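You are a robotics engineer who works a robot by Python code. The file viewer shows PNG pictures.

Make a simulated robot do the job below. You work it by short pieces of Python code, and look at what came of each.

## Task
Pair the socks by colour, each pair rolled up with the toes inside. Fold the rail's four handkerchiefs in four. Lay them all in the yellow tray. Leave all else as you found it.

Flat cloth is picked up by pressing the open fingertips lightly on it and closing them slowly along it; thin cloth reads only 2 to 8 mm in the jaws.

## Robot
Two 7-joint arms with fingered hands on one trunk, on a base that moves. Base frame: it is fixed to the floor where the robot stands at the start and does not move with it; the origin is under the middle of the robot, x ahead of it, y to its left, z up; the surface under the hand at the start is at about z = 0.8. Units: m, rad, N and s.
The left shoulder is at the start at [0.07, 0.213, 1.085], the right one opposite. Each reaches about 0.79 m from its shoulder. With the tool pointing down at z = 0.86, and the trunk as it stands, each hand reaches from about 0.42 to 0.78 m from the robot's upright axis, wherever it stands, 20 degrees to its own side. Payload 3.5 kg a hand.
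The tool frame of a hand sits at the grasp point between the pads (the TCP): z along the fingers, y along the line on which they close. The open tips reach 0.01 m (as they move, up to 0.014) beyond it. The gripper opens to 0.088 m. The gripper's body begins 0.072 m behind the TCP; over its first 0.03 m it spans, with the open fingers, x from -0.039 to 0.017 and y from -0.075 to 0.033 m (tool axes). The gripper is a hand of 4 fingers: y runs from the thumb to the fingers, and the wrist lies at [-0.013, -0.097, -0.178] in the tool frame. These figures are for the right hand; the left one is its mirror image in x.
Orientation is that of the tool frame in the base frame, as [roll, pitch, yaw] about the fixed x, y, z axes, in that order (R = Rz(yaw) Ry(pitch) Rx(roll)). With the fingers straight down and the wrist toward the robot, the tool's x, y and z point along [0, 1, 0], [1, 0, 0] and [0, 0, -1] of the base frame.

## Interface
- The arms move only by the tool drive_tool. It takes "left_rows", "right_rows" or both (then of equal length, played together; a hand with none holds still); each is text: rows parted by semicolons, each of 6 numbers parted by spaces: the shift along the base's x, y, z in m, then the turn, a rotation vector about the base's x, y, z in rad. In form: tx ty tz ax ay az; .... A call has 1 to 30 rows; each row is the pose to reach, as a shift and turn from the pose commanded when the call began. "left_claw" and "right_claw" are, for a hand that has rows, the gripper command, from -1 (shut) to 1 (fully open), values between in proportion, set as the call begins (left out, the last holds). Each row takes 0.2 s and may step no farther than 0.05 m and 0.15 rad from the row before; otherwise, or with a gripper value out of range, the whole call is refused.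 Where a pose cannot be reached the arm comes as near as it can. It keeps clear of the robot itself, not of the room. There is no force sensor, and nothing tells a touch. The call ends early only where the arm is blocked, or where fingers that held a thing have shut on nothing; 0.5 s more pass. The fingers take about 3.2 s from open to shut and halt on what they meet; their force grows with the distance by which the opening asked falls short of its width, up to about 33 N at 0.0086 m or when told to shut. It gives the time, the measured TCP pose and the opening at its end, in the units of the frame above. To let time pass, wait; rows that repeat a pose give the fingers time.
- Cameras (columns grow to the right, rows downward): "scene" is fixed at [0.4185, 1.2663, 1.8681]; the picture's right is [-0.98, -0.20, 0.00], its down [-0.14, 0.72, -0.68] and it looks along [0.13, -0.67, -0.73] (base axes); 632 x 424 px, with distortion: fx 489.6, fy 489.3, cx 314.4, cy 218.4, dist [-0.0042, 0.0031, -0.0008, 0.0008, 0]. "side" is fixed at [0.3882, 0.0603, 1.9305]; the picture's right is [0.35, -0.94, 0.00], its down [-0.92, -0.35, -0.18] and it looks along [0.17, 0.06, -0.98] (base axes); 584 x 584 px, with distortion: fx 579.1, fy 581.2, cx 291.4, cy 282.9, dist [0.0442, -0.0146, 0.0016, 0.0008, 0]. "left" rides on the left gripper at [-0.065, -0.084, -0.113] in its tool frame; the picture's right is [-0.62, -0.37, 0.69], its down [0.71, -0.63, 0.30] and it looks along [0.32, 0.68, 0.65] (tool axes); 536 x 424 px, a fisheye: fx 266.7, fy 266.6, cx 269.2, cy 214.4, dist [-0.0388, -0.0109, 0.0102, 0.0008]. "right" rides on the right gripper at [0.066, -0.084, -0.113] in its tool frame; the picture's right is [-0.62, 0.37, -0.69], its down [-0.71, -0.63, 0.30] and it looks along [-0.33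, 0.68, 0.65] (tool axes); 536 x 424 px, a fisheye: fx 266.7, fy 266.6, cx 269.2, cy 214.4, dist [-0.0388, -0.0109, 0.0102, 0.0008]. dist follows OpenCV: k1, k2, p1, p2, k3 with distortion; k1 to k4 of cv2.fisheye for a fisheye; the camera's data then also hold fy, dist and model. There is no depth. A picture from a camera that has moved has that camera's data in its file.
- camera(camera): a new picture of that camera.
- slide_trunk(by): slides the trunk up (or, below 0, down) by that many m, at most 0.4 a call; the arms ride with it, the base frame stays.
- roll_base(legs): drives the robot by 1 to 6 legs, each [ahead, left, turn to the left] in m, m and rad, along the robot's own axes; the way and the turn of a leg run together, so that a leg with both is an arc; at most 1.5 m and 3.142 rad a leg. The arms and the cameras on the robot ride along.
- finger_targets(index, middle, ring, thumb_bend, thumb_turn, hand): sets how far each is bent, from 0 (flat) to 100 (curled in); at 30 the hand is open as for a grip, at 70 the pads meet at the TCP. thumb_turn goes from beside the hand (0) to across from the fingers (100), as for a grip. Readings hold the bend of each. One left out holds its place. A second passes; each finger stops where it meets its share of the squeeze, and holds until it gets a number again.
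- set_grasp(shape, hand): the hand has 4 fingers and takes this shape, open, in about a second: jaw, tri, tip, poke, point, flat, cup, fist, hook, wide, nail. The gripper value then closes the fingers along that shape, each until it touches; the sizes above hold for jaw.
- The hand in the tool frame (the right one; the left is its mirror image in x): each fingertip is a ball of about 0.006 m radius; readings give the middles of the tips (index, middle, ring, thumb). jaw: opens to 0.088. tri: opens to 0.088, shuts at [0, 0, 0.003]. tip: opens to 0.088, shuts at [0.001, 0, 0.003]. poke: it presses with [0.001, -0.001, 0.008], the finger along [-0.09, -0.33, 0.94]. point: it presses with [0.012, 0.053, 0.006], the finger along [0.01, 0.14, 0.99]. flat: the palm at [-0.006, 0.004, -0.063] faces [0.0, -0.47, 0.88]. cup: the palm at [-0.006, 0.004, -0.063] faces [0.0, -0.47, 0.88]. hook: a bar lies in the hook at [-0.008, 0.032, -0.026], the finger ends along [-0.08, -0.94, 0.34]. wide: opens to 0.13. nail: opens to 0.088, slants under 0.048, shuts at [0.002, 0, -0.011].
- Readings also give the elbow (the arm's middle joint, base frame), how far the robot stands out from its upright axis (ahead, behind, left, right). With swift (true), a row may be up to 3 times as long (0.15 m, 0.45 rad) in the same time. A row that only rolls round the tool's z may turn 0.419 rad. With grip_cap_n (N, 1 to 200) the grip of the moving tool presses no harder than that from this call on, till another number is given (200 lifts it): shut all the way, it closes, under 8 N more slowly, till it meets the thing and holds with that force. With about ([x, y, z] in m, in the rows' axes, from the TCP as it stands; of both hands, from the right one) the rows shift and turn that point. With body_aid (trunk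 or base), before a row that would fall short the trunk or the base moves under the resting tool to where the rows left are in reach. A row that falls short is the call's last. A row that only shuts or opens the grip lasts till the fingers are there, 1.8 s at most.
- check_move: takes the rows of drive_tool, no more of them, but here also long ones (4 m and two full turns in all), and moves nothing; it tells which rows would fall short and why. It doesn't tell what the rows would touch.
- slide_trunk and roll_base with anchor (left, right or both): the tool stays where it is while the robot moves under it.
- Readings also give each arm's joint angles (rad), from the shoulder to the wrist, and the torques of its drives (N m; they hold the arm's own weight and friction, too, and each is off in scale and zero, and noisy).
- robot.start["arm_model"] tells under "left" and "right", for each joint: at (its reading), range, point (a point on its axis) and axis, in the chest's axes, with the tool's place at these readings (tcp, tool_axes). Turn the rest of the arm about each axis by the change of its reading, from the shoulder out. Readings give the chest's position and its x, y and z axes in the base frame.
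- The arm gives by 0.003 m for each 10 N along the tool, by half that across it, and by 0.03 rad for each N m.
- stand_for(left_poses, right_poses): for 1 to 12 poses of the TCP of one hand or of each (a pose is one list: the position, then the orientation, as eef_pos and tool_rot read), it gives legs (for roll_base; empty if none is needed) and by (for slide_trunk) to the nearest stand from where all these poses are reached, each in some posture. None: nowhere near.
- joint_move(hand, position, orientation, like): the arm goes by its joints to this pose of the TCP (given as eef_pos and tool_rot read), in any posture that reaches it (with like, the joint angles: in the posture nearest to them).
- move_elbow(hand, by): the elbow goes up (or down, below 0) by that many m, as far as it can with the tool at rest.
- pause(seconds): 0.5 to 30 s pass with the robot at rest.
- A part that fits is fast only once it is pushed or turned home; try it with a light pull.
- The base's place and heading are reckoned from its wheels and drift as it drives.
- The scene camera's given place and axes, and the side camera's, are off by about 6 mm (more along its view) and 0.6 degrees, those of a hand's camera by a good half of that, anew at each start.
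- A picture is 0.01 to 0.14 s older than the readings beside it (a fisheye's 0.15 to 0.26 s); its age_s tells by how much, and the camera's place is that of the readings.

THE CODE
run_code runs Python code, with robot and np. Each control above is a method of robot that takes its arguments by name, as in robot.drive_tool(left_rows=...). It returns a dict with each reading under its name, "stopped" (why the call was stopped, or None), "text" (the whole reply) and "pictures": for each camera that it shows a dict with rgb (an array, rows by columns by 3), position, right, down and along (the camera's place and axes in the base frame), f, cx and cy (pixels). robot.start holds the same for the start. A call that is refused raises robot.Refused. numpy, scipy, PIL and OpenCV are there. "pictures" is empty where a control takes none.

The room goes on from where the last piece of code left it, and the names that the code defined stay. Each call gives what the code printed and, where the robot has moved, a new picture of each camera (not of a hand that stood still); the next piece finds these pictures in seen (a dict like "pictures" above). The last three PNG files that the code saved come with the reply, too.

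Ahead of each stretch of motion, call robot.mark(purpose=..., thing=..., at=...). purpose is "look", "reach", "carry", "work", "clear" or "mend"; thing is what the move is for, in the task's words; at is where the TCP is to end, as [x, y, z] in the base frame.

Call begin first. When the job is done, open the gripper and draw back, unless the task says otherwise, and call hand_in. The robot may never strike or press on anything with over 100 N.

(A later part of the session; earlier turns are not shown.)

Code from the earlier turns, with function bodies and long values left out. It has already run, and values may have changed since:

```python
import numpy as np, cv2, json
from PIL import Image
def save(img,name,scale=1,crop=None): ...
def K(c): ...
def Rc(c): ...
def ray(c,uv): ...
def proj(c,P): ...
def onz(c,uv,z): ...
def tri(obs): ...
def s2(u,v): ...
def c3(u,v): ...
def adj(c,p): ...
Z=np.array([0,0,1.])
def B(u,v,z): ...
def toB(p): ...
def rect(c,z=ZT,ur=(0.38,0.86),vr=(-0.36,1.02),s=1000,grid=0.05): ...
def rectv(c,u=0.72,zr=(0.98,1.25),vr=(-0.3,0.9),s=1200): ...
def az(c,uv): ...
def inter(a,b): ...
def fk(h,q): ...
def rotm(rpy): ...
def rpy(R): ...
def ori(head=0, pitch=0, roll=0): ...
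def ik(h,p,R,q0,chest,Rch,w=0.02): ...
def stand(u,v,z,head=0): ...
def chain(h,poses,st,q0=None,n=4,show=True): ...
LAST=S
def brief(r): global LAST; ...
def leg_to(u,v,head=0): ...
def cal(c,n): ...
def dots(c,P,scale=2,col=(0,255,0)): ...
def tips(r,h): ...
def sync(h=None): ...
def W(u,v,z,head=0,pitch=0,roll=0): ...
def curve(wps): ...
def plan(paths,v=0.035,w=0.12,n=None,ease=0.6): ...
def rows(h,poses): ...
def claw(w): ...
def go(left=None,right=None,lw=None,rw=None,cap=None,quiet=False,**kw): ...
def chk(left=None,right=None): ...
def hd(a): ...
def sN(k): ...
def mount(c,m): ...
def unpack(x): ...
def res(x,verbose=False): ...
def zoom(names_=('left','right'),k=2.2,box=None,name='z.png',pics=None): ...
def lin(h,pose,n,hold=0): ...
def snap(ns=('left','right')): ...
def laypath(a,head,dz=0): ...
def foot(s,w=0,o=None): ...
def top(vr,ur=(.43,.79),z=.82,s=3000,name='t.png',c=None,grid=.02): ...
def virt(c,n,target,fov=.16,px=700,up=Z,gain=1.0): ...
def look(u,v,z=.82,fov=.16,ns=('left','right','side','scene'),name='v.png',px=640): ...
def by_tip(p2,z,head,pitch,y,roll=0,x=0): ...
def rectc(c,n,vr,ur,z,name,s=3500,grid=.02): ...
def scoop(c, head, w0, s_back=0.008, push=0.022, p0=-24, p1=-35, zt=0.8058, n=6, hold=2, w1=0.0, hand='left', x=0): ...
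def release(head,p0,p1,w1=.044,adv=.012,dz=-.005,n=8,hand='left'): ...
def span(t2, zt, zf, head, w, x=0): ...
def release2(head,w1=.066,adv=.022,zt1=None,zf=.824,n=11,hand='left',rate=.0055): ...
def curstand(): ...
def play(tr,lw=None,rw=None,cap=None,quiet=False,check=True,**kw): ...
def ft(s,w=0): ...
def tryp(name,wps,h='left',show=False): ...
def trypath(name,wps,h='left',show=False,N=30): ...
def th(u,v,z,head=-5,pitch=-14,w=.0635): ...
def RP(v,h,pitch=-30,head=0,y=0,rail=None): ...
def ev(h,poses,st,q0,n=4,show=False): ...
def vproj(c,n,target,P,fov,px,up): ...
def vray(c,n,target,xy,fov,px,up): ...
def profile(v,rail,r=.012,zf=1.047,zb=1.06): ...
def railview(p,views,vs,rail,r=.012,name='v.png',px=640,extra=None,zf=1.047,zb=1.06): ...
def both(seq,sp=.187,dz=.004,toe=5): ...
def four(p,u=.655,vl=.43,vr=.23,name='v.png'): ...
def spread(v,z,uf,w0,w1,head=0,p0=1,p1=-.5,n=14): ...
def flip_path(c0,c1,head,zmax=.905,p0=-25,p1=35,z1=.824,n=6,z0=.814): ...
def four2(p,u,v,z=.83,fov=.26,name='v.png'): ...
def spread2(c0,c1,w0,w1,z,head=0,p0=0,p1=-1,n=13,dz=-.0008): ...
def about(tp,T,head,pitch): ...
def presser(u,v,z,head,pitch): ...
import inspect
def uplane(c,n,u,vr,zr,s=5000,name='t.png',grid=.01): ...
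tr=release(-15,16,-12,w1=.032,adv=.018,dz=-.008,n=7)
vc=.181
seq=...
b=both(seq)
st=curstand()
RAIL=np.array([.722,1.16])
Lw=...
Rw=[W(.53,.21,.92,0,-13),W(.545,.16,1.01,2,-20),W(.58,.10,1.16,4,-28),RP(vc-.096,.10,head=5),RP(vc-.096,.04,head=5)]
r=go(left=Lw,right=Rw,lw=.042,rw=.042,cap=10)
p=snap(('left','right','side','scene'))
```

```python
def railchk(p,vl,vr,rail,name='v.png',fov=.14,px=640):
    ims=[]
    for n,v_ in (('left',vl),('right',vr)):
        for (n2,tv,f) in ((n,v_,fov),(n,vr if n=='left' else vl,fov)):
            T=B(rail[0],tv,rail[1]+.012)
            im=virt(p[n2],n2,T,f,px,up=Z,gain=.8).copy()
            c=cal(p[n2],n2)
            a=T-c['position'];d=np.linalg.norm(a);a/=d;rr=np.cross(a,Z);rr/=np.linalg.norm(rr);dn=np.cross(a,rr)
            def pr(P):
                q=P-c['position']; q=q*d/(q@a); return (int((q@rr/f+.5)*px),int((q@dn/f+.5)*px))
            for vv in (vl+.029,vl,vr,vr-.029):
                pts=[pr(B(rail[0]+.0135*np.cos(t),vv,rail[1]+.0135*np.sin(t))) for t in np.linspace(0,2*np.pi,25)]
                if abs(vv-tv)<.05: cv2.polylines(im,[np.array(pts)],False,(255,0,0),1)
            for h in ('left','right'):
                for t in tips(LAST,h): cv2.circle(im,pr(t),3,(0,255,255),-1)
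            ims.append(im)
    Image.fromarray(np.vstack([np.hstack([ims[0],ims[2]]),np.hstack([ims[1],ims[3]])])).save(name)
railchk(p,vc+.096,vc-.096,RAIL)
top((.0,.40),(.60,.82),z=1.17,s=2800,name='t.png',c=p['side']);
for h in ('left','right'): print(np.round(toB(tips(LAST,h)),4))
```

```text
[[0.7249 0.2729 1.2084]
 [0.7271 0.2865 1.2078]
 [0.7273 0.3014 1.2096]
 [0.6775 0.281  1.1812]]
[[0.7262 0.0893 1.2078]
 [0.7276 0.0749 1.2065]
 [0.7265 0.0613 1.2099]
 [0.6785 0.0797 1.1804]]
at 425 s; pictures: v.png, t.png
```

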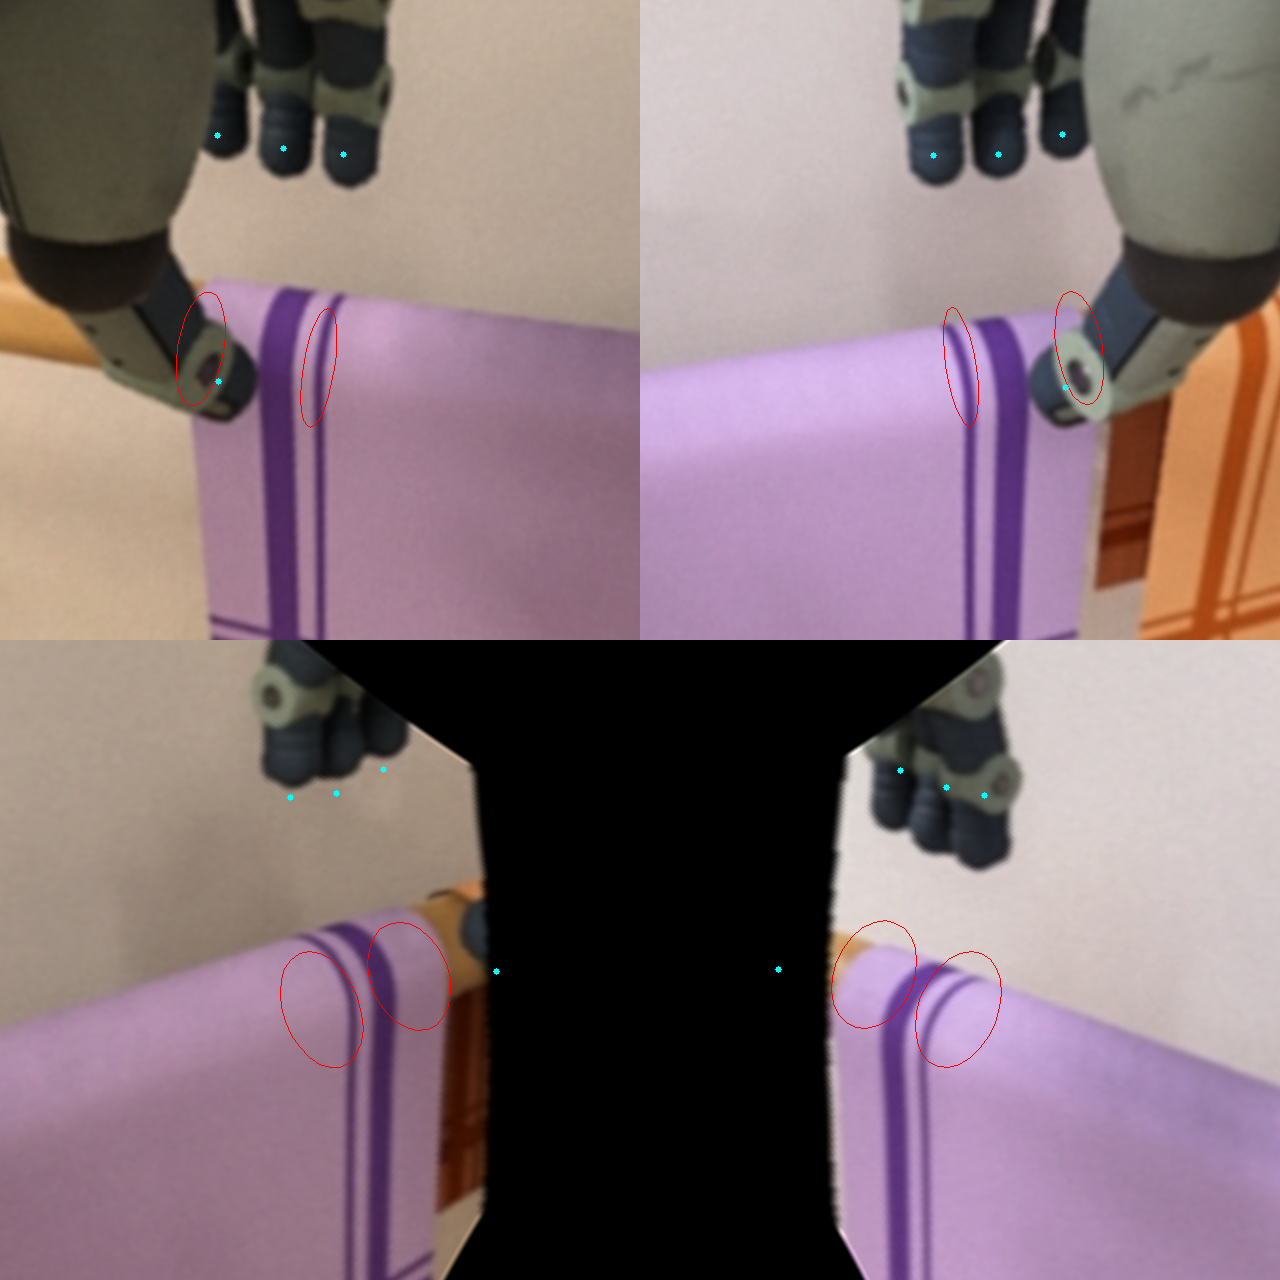

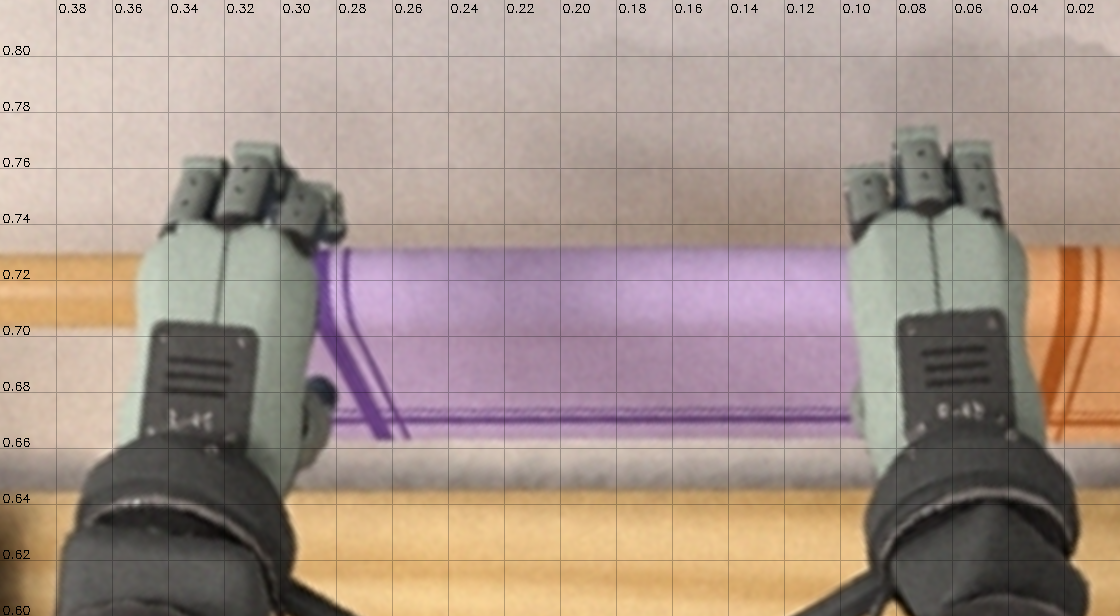

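```python
RL=np.array([.722,1.163]);RR=np.array([.722,1.1595])
def RP2(vc,h,sp=.192,y=0): return RP(vc+sp/2,h,head=-5,rail=RL,y=y),RP(vc-sp/2,h,head=5,rail=RR,y=y)
def rseq(vc,hs,sp=.192):
    P=[RP2(vc,h,sp) for h in hs]; return {'left':[q[0] for q in P],'right':[q[1] for q in P]}
r=play(rseq(vc,[.03,.018,.009,.004,.004]),cap=5)
robot.mark(purpose='work',thing='purple handkerchief',at=RP2(vc,.016)[0][0].tolist())
r=play(rseq(vc,[.004]*6+[.006,.008,.010,.012,.014,.015,.016]),lw=0,rw=0,cap=5)
p=snap(('left','right','side','scene'))
railchk(p,vc+.096,vc-.096,RAIL)
```

```text
t 426.6 stopped None
  left uvz [0.7186 0.2768 1.1685] head/pitch/roll [ -5.  -30.   -0.1] w 0.0422 q [ 2.42 -0.22  0.64  1.27  0.59  0.09  0.  ] elb [0.31 0.45 1.37]
  right uvz [0.7191 0.0834 1.1655] head/pitch/roll [  5.2 -30.1  -0.1] w 0.0419 q [ 2.17  0.81  1.16  1.58  0.67  0.32 -0.94] elb [ 0.3  -0.09  1.29]
  lag left [ 0.1 -0.5 -0.6] mm [-0.1  0.   0. ] tips [ 27.2   2.5  27.8   3.5  27.7   1.4 -27.9   2.1] bend [51.0, 51.0, 51.0, 50.0, 100.0]
  lag right [ 0.6 -1.3 -0.1] mm [-0.  -0.1  0.2] tips [ 27.6   2.9  27.    4.1  26.7   0.  -28.    2.4] bend [51.0, 51.0, 51.0, 51.0, 100.0]
t 431.3 stopped None
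  left uvz [0.7123 0.2772 1.1796] head/pitch/roll [ -5.  -30.   -0.1] w 0.011 q [ 2.45 -0.22  0.65  1.29  0.6   0.08  0.01] elb [0.31 0.45 1.38]
  right uvz [0.7134 0.0833 1.1754] head/pitch/roll [  5.2 -30.1  -0.1] w 0.0 q [ 2.2   0.81  1.16  1.59  0.7   0.31 -0.93] elb [ 0.3  -0.09  1.3 ]
  lag left [-0.2 -0.6  0.1] mm [-0.1  0.   0. ] tips [10.   2.4  7.7  1.7  9.7 -1.7 -5.2  0.5] bend [68.0, 69.0, 67.0, 65.0, 100.0]
  lag right [ 0.8 -0.8 -0.6] mm [-0.  -0.1  0.2] tips [ 2.6  4.1  3.   2.8  1.6 -0.4 -8.3  1.7] bend [70.0, 71.0, 71.0, 67.0, 100.0]
at 432 s; pictures: scene, right, left, side, v.png
```

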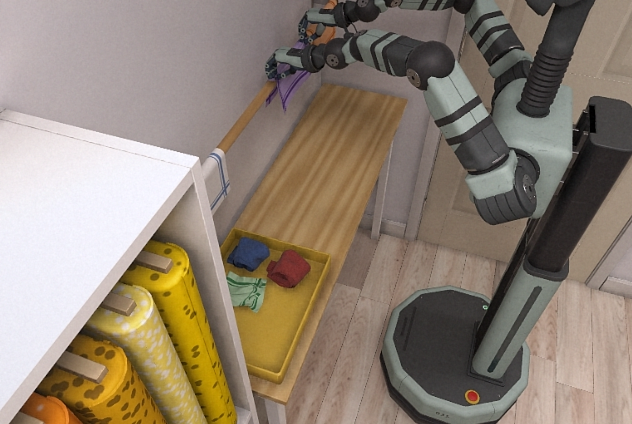

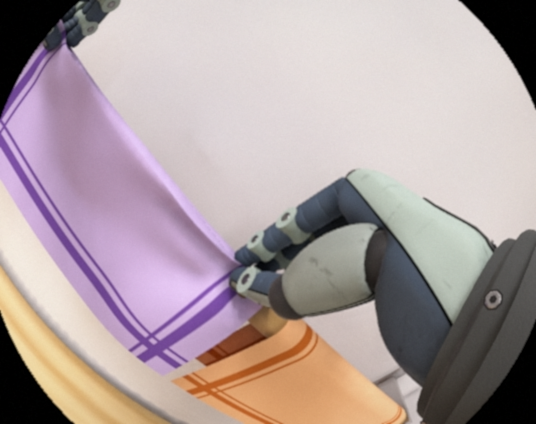

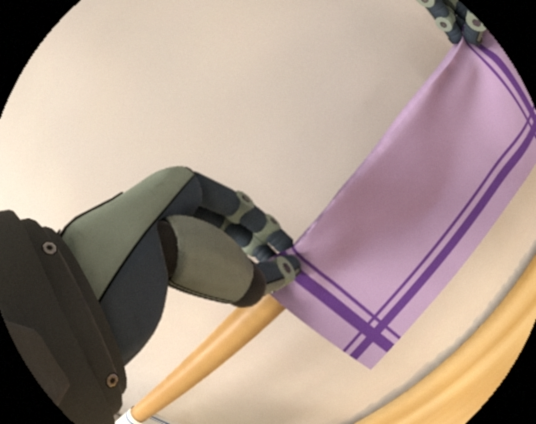

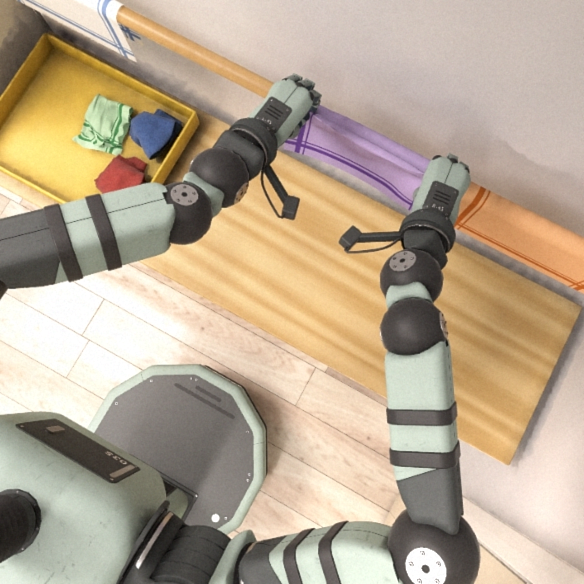

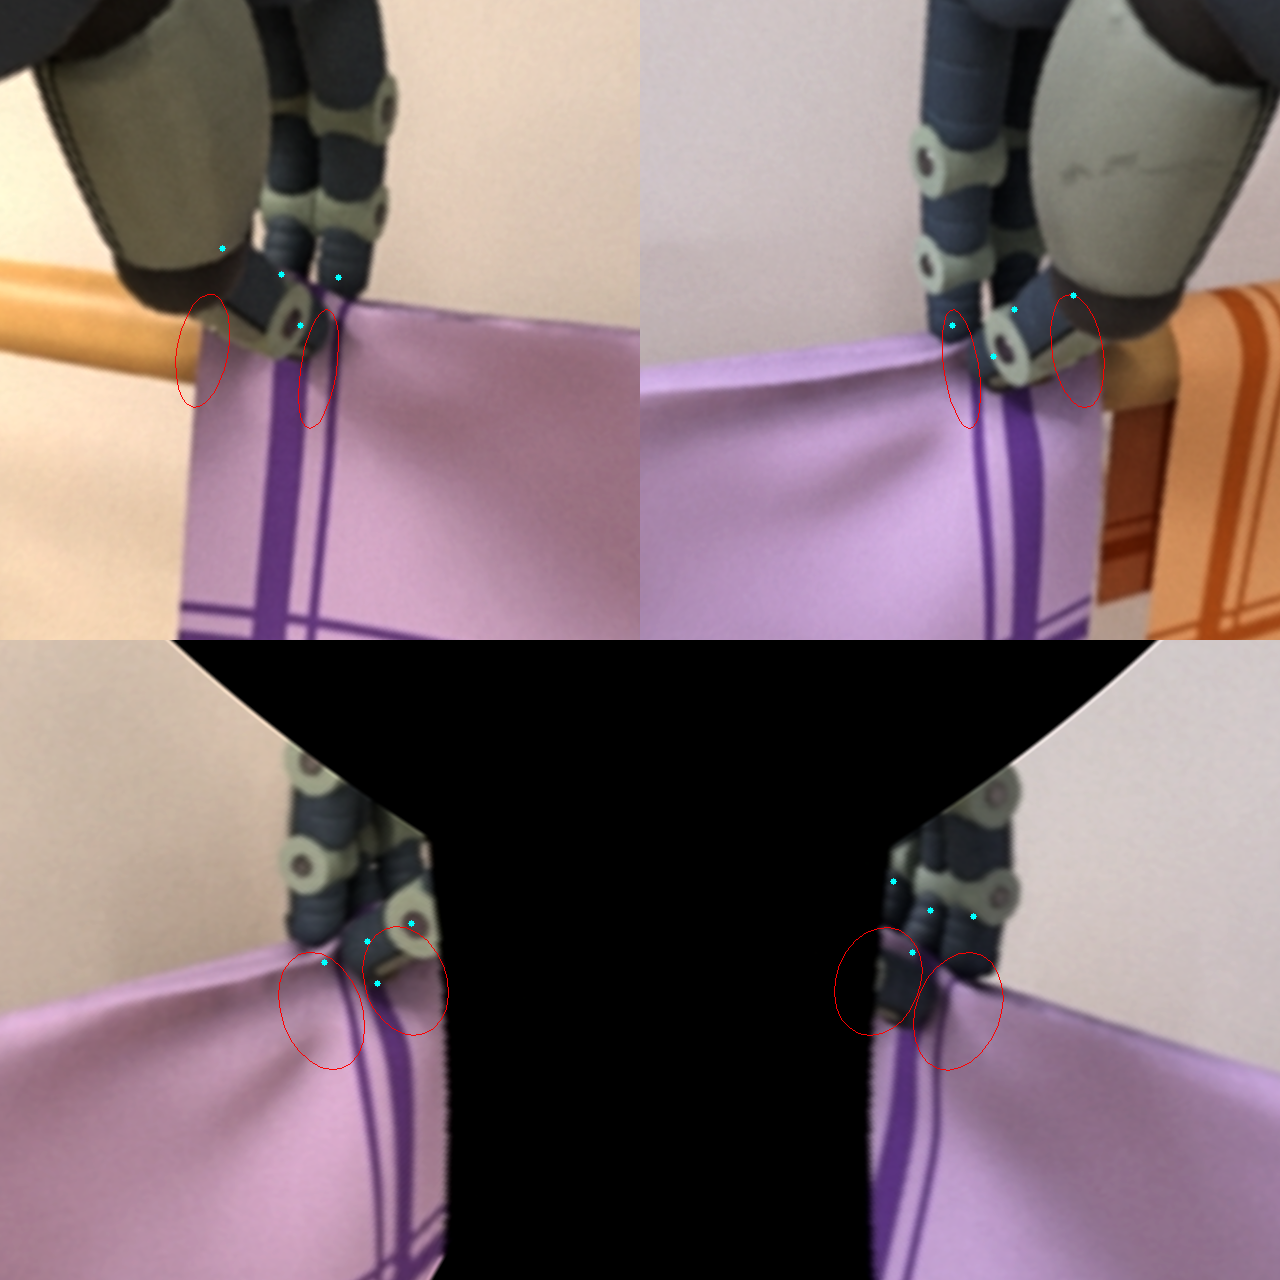

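```python
robot.mark(purpose='carry',thing='purple handkerchief',at=W(.585,.41,.824)[0].tolist())
r=play(rseq(vc,[.016,.017,.018,.020,.026,.034],sp=.190),cap=10)
p=snap(('left','right','side','scene'))
railchk(p,vc+.096,vc-.096,RAIL)
```

```text
t 433.5 stopped None
  left uvz [0.7024 0.2779 1.1956] head/pitch/roll [ -5.  -30.1  -0.1] w 0.0075 q [ 2.5  -0.2   0.67  1.32  0.61  0.05  0.01] elb [0.3  0.46 1.39]
  right uvz [0.7038 0.0828 1.1916] head/pitch/roll [  5.1 -30.1  -0.1] w 0.0 q [ 2.24  0.82  1.17  1.61  0.74  0.3  -0.91] elb [ 0.29 -0.09  1.3 ]
  lag left [-1.1  0.3  0.6] mm [-0.1 -0.1  0. ] tips [ 8.4  2.3  5.4  2.2  9.7 -1.7 -3.1  0.1] bend [70.0, 71.0, 67.0, 74.0, 100.0]
  lag right [ 0.2 -1.6  0.1] mm [-0.1 -0.1  0.1] tips [ 3.1  3.4  0.6  3.6  0.3 -1.5 -7.   1.9] bend [70.0, 72.0, 72.0, 68.0, 100.0]
at 434 s; pictures: scene, right, left, side, v.png
```

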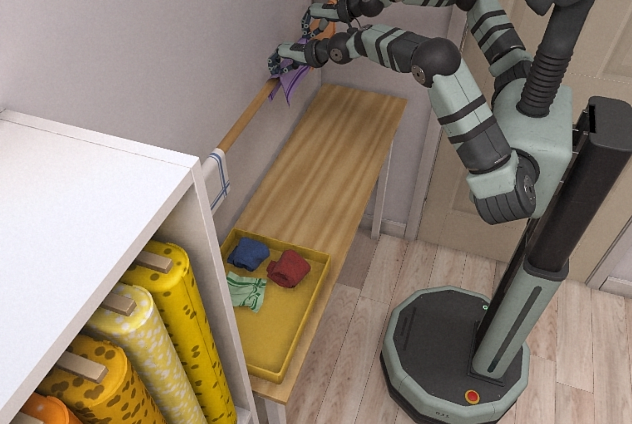

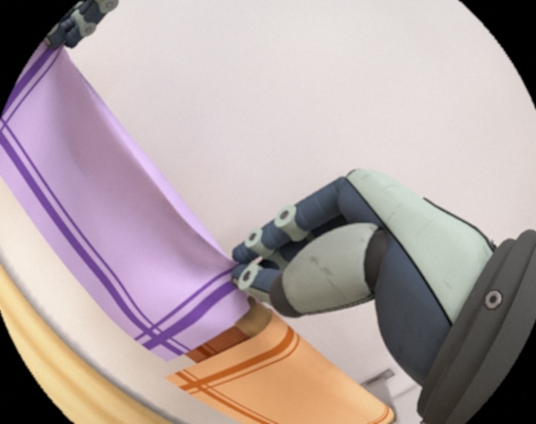

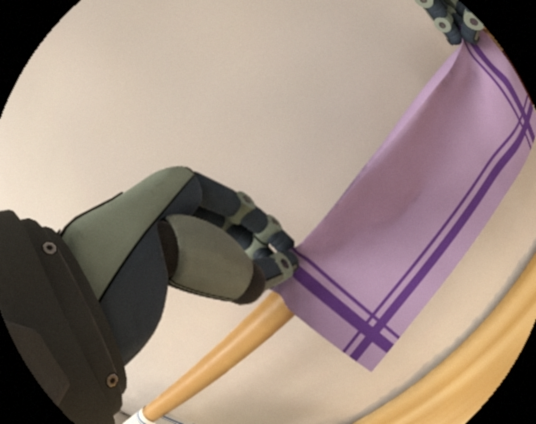

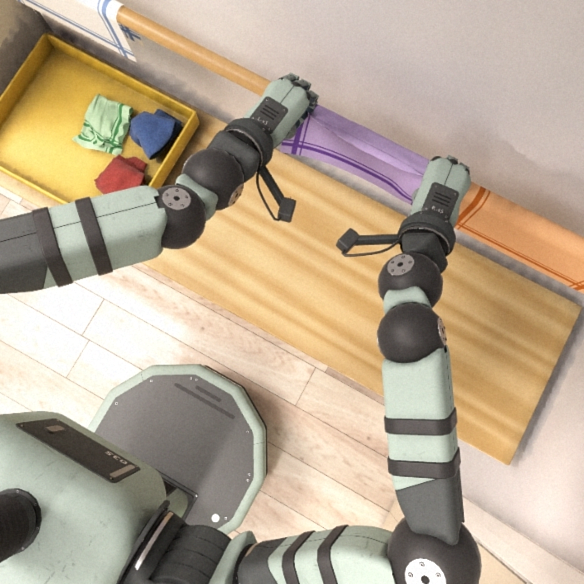

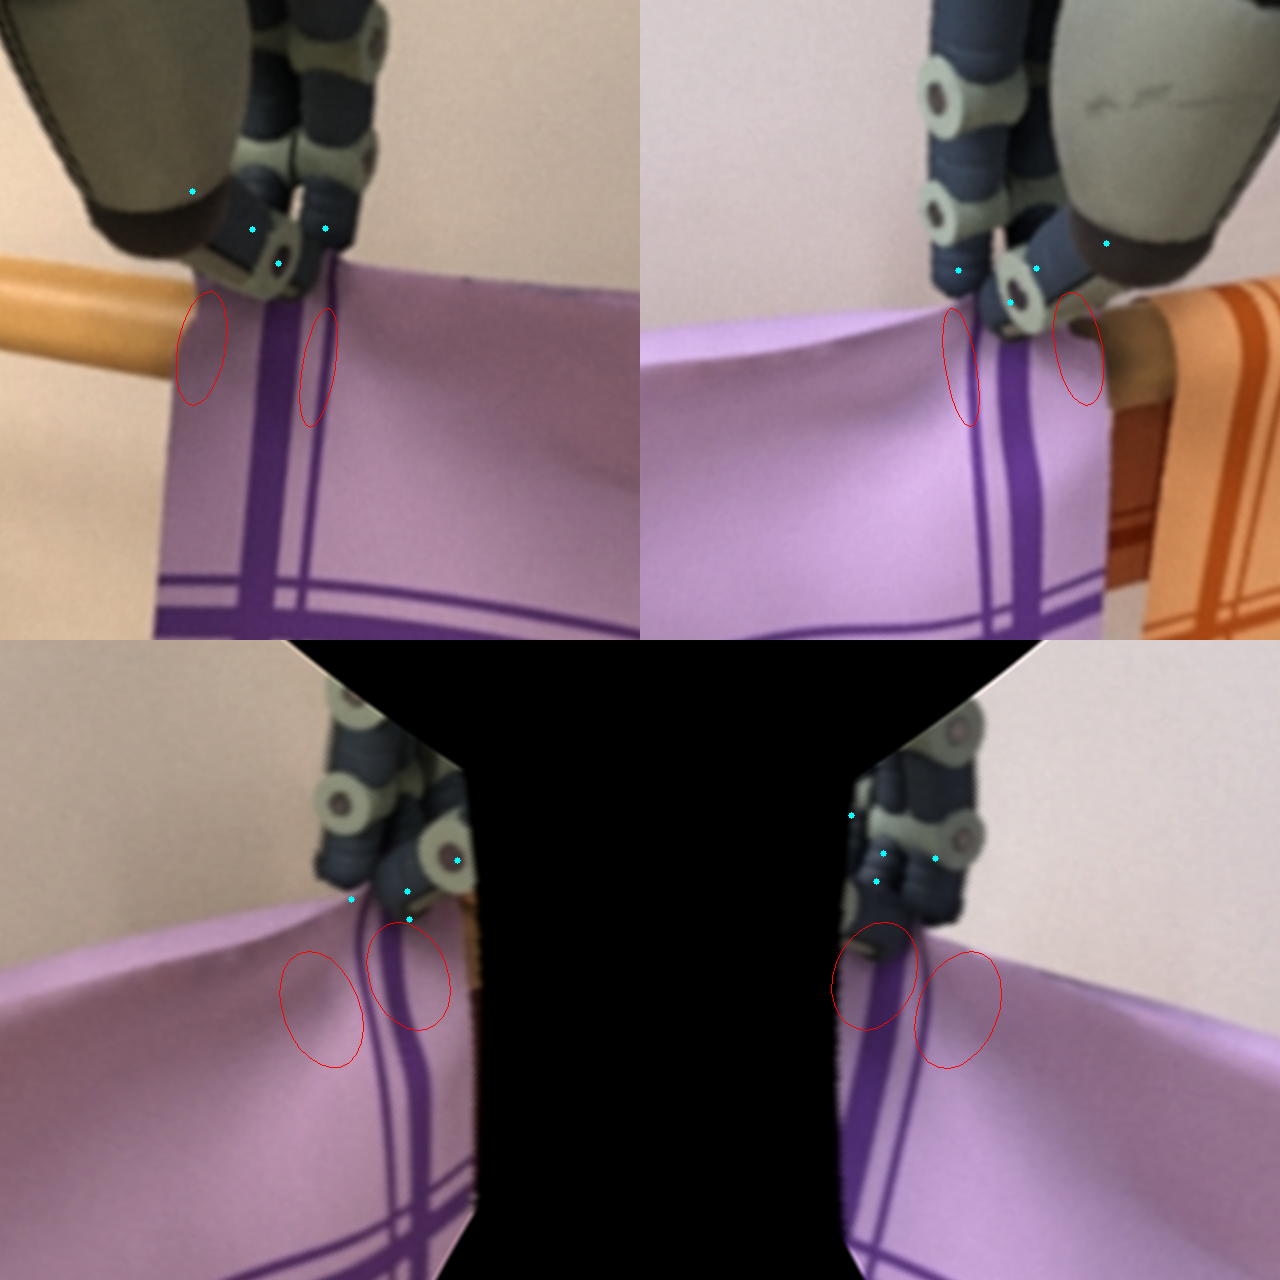

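```python
seq=[(.668,vc,1.245,-30),(.612,vc+.005,1.235,-28),(.53,.24,1.08,-16),(.45,.31,.965,0)]
b=both(seq,sp=.188)
trypath('L',b['left'],'left');trypath('R',b['right'],'right')
r=go(**b,cap=10,v=.13)
p=snap(('left','right','side','scene'))
four2(p,.45,.31,.90,.34)
```

```text
L : every row is in reach
R : every row is in reach
Traceback (most recent call last):
  File "code158", line 4, in <module>
    r=go(**b,cap=10,v=.13)
  File "code52", line 9, in play
    r=_play(tr,lw,rw,cap,quiet,**kw)
Refused: row 3 steps farther than a row can; nothing moved
at 434 s; pictures: scene, side
```

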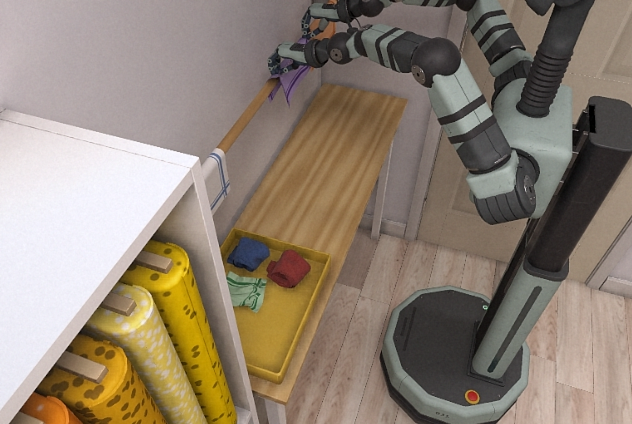

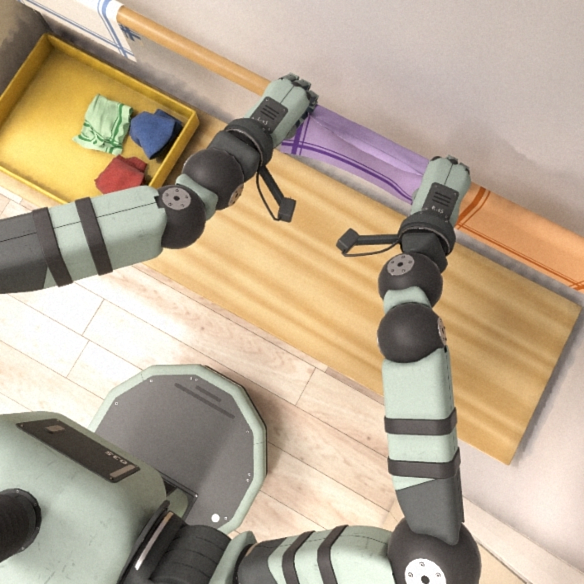

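```python
r=go(**b,cap=10,v=.028)
p=snap(('left','right','side','scene'))
four2(p,.45,.31,.90,.34)
```

```text
t 439.9 stopped None
  left uvz [0.4496 0.4046 0.9674] head/pitch/roll [-5.  -0.2  0. ] w 0.0075 q [2.49 0.11 0.72 2.4  0.73 0.37 0.36] elb [0.31 0.55 1.4 ]
  right uvz [0.4501 0.2158 0.963 ] head/pitch/roll [ 5.2 -0.   0. ] w 0.0 q [2.13 0.46 1.11 2.42 1.23 0.44 0.25] elb [0.35 0.   1.31]
  lag left [-0.4  0.6  0.4] mm [-0.  -0.2 -0. ] tips [ 8.4  2.3  5.4  2.2  9.7 -1.7 -3.1  0.1] bend [70.0, 71.0, 67.0, 74.0, 100.0]
  lag right [ 0.1 -0.2  0. ] mm [ 0.  -0.   0.2] tips [ 3.1  3.4  0.6  3.6  0.3 -1.5 -7.   1.9] bend [70.0, 71.0, 72.0, 68.0, 100.0]
at 440 s; pictures: scene, right, left, side, v.png
```

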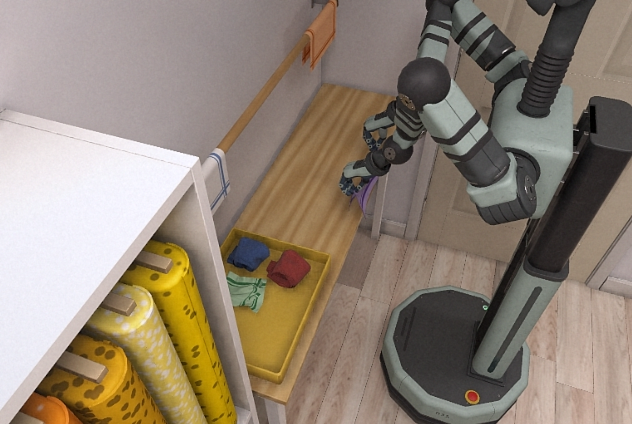

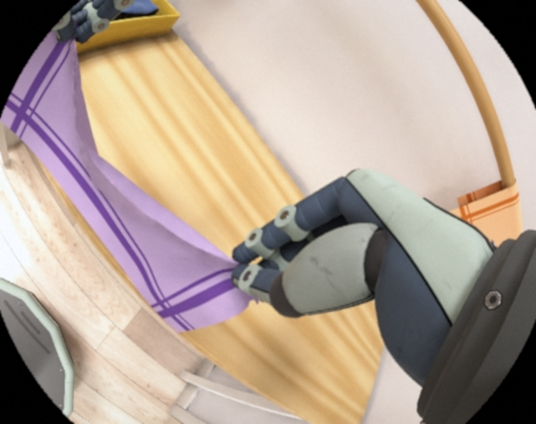

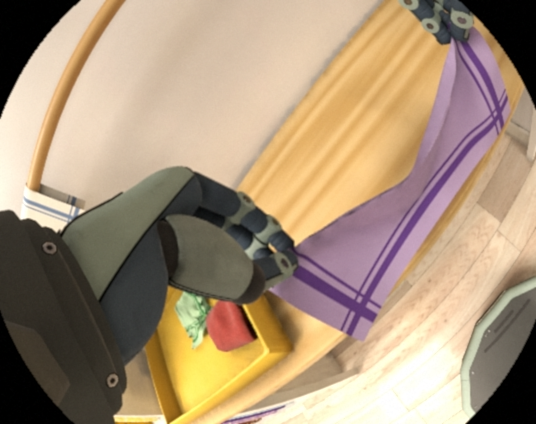

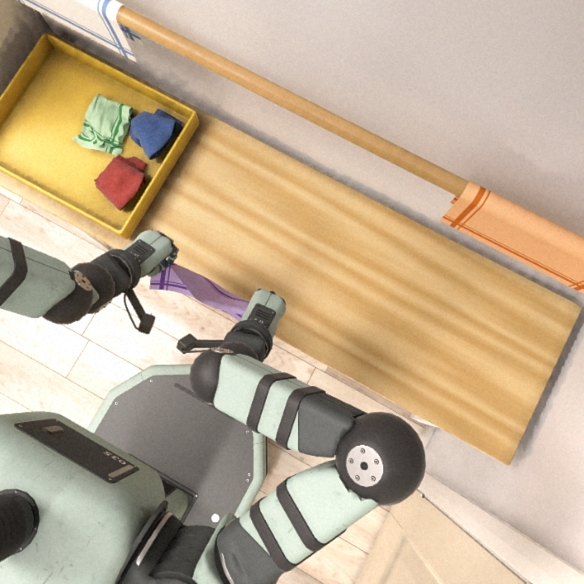

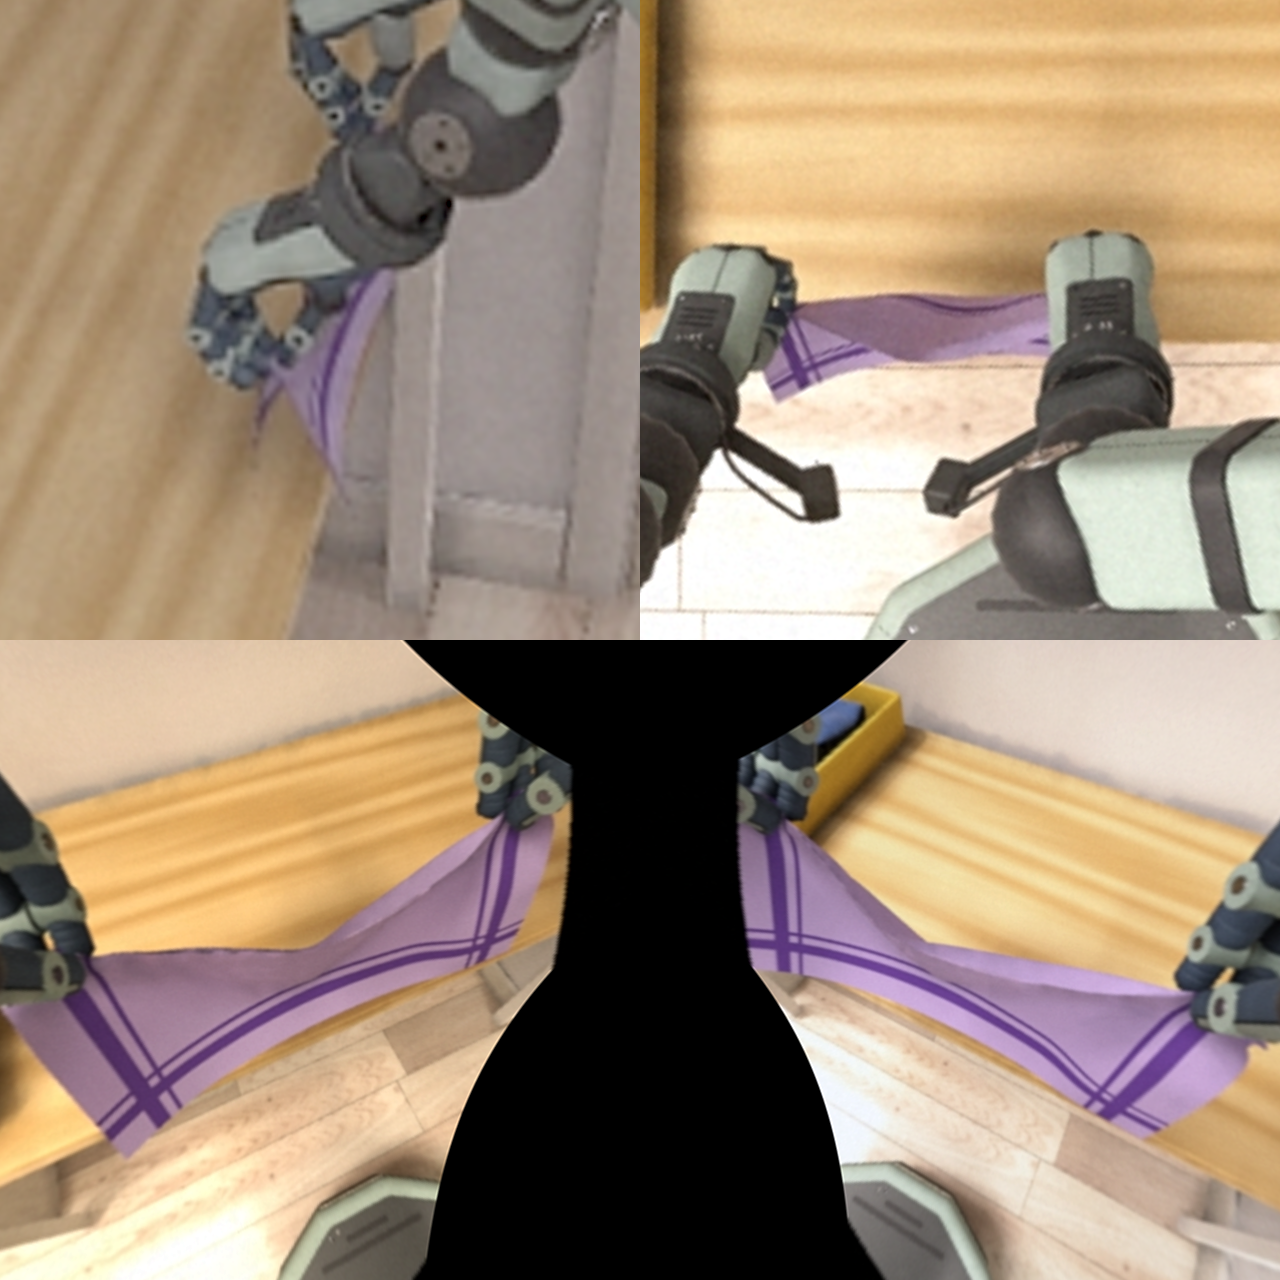

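```python
seq=[(.425,.315,.948,10,.193),(.415,.32,.915,15,.196),(.42,.32,.885,15,.196)]
b=both(seq)
trypath('L',b['left'],'left');trypath('R',b['right'],'right')
r=go(**b,cap=10,v=.02)
p=snap(('left','right','side','scene'))
four2(p,.42,.32,.84,.34)
```

```text
L : every row is in reach
R : every row is in reach
t 442.1 stopped None
  left uvz [0.4195 0.4182 0.8874] head/pitch/roll [-5.1 14.9  0.2] w 0.0075 q [2.26 0.13 0.63 2.3  0.63 0.29 0.22] elb [0.35 0.55 1.34]
  right uvz [0.4206 0.2217 0.8829] head/pitch/roll [ 5.1 14.9  0. ] w 0.0 q [1.92 0.42 1.04 2.27 1.13 0.37 0.12] elb [0.38 0.01 1.26]
  lag left [-0.5  0.2  0.4] mm [ 0.2 -0.1 -0.1] tips [ 8.4  2.3  5.4  2.2  9.7 -1.7 -3.1  0.1] bend [70.0, 71.0, 67.0, 74.0, 100.0]
  lag right [ 0.6 -0.3 -0.1] mm [ 0.  -0.1  0.1] tips [ 3.1  3.4  0.6  3.6  0.3 -1.5 -7.   1.9] bend [70.0, 71.0, 72.0, 69.0, 100.0]
at 442 s; pictures: scene, right, left, side, v.png
```

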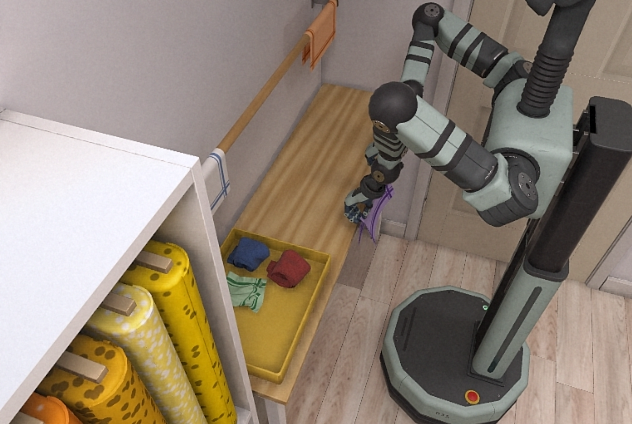

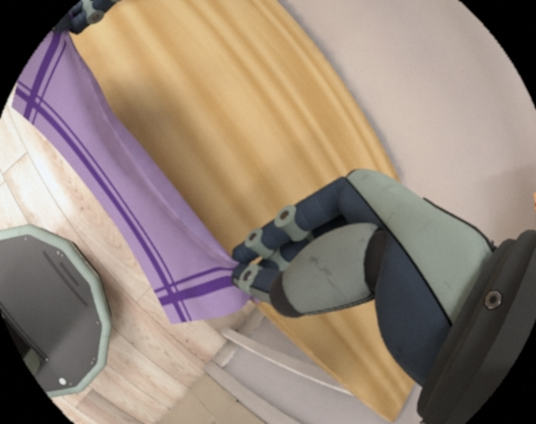

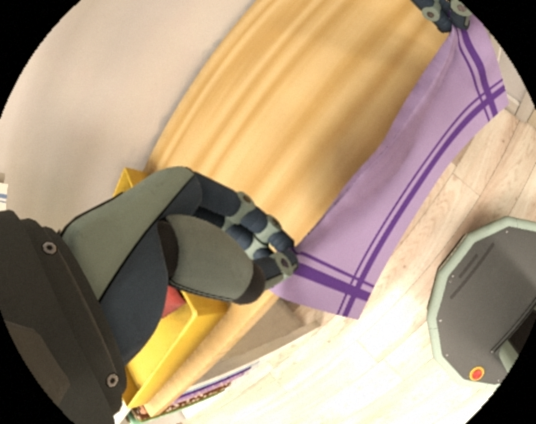

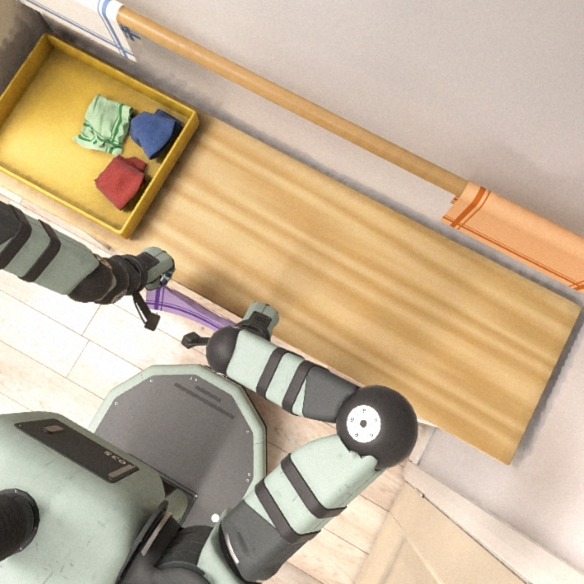

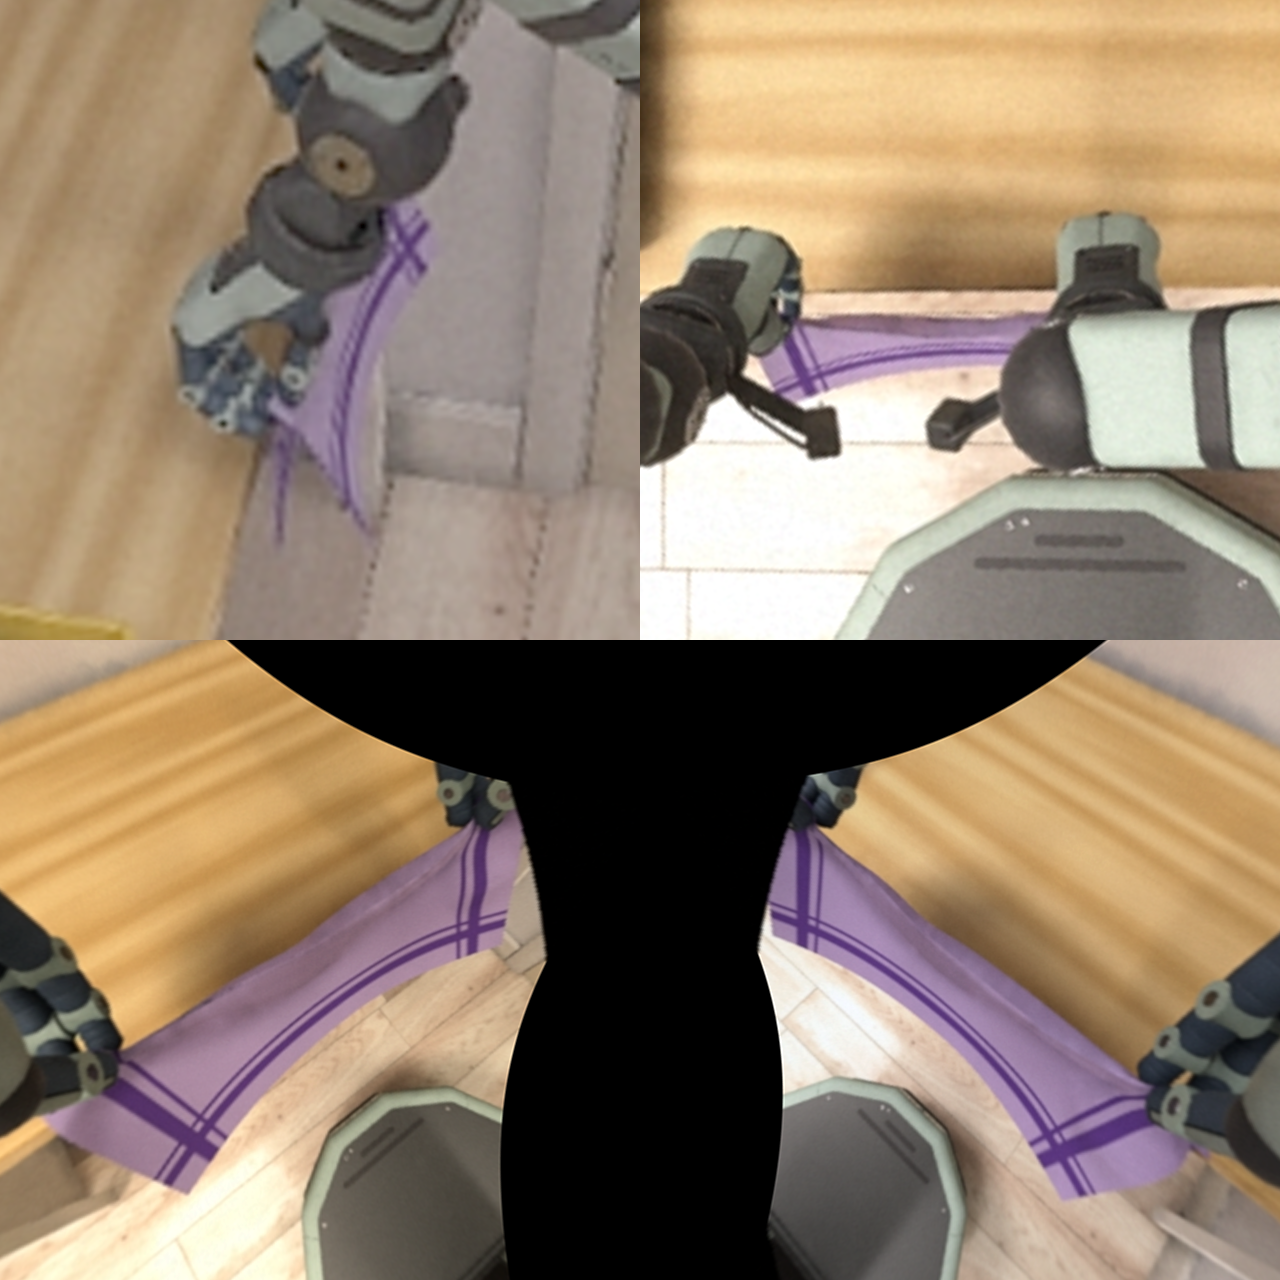

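```python
seq=[(.465,.32,.852,15,.196),(.53,.32,.83,16,.196),(.60,.32,.820,16,.196)]
b=both(seq)
r=go(**b,cap=10,v=.02)
p=snap(('left','right','side','scene'))
four2(p,.54,.32,.81,.30)
```

```text
t 445.9 stopped None
  left uvz [0.5999 0.4181 0.8222] head/pitch/roll [-5.  15.9  0.1] w 0.0075 q [ 1.9   0.05  0.49  1.43  0.46 -0.09 -0.19] elb [0.4  0.53 1.25]
  right uvz [0.6003 0.2205 0.8178] head/pitch/roll [ 5.1 15.9 -0.1] w 0.0 q [ 1.69  0.26  0.96  1.35  0.83  0.09 -0.53] elb [0.4  0.05 1.19]
  lag left [-0.1  0.1  0.2] mm [ 0.1 -0.1 -0. ] tips [ 8.4  2.3  5.4  2.2  9.7 -1.7 -3.1  0.1] bend [70.0, 71.0, 67.0, 74.0, 100.0]
  lag right [ 0.3 -1.5 -0.2] mm [-0.1 -0.1  0.1] tips [ 3.1  3.4  0.6  3.6  0.3 -1.5 -7.   1.9] bend [70.0, 71.0, 72.0, 69.0, 100.0]
at 446 s; pictures: scene, right, left, side, v.png
```

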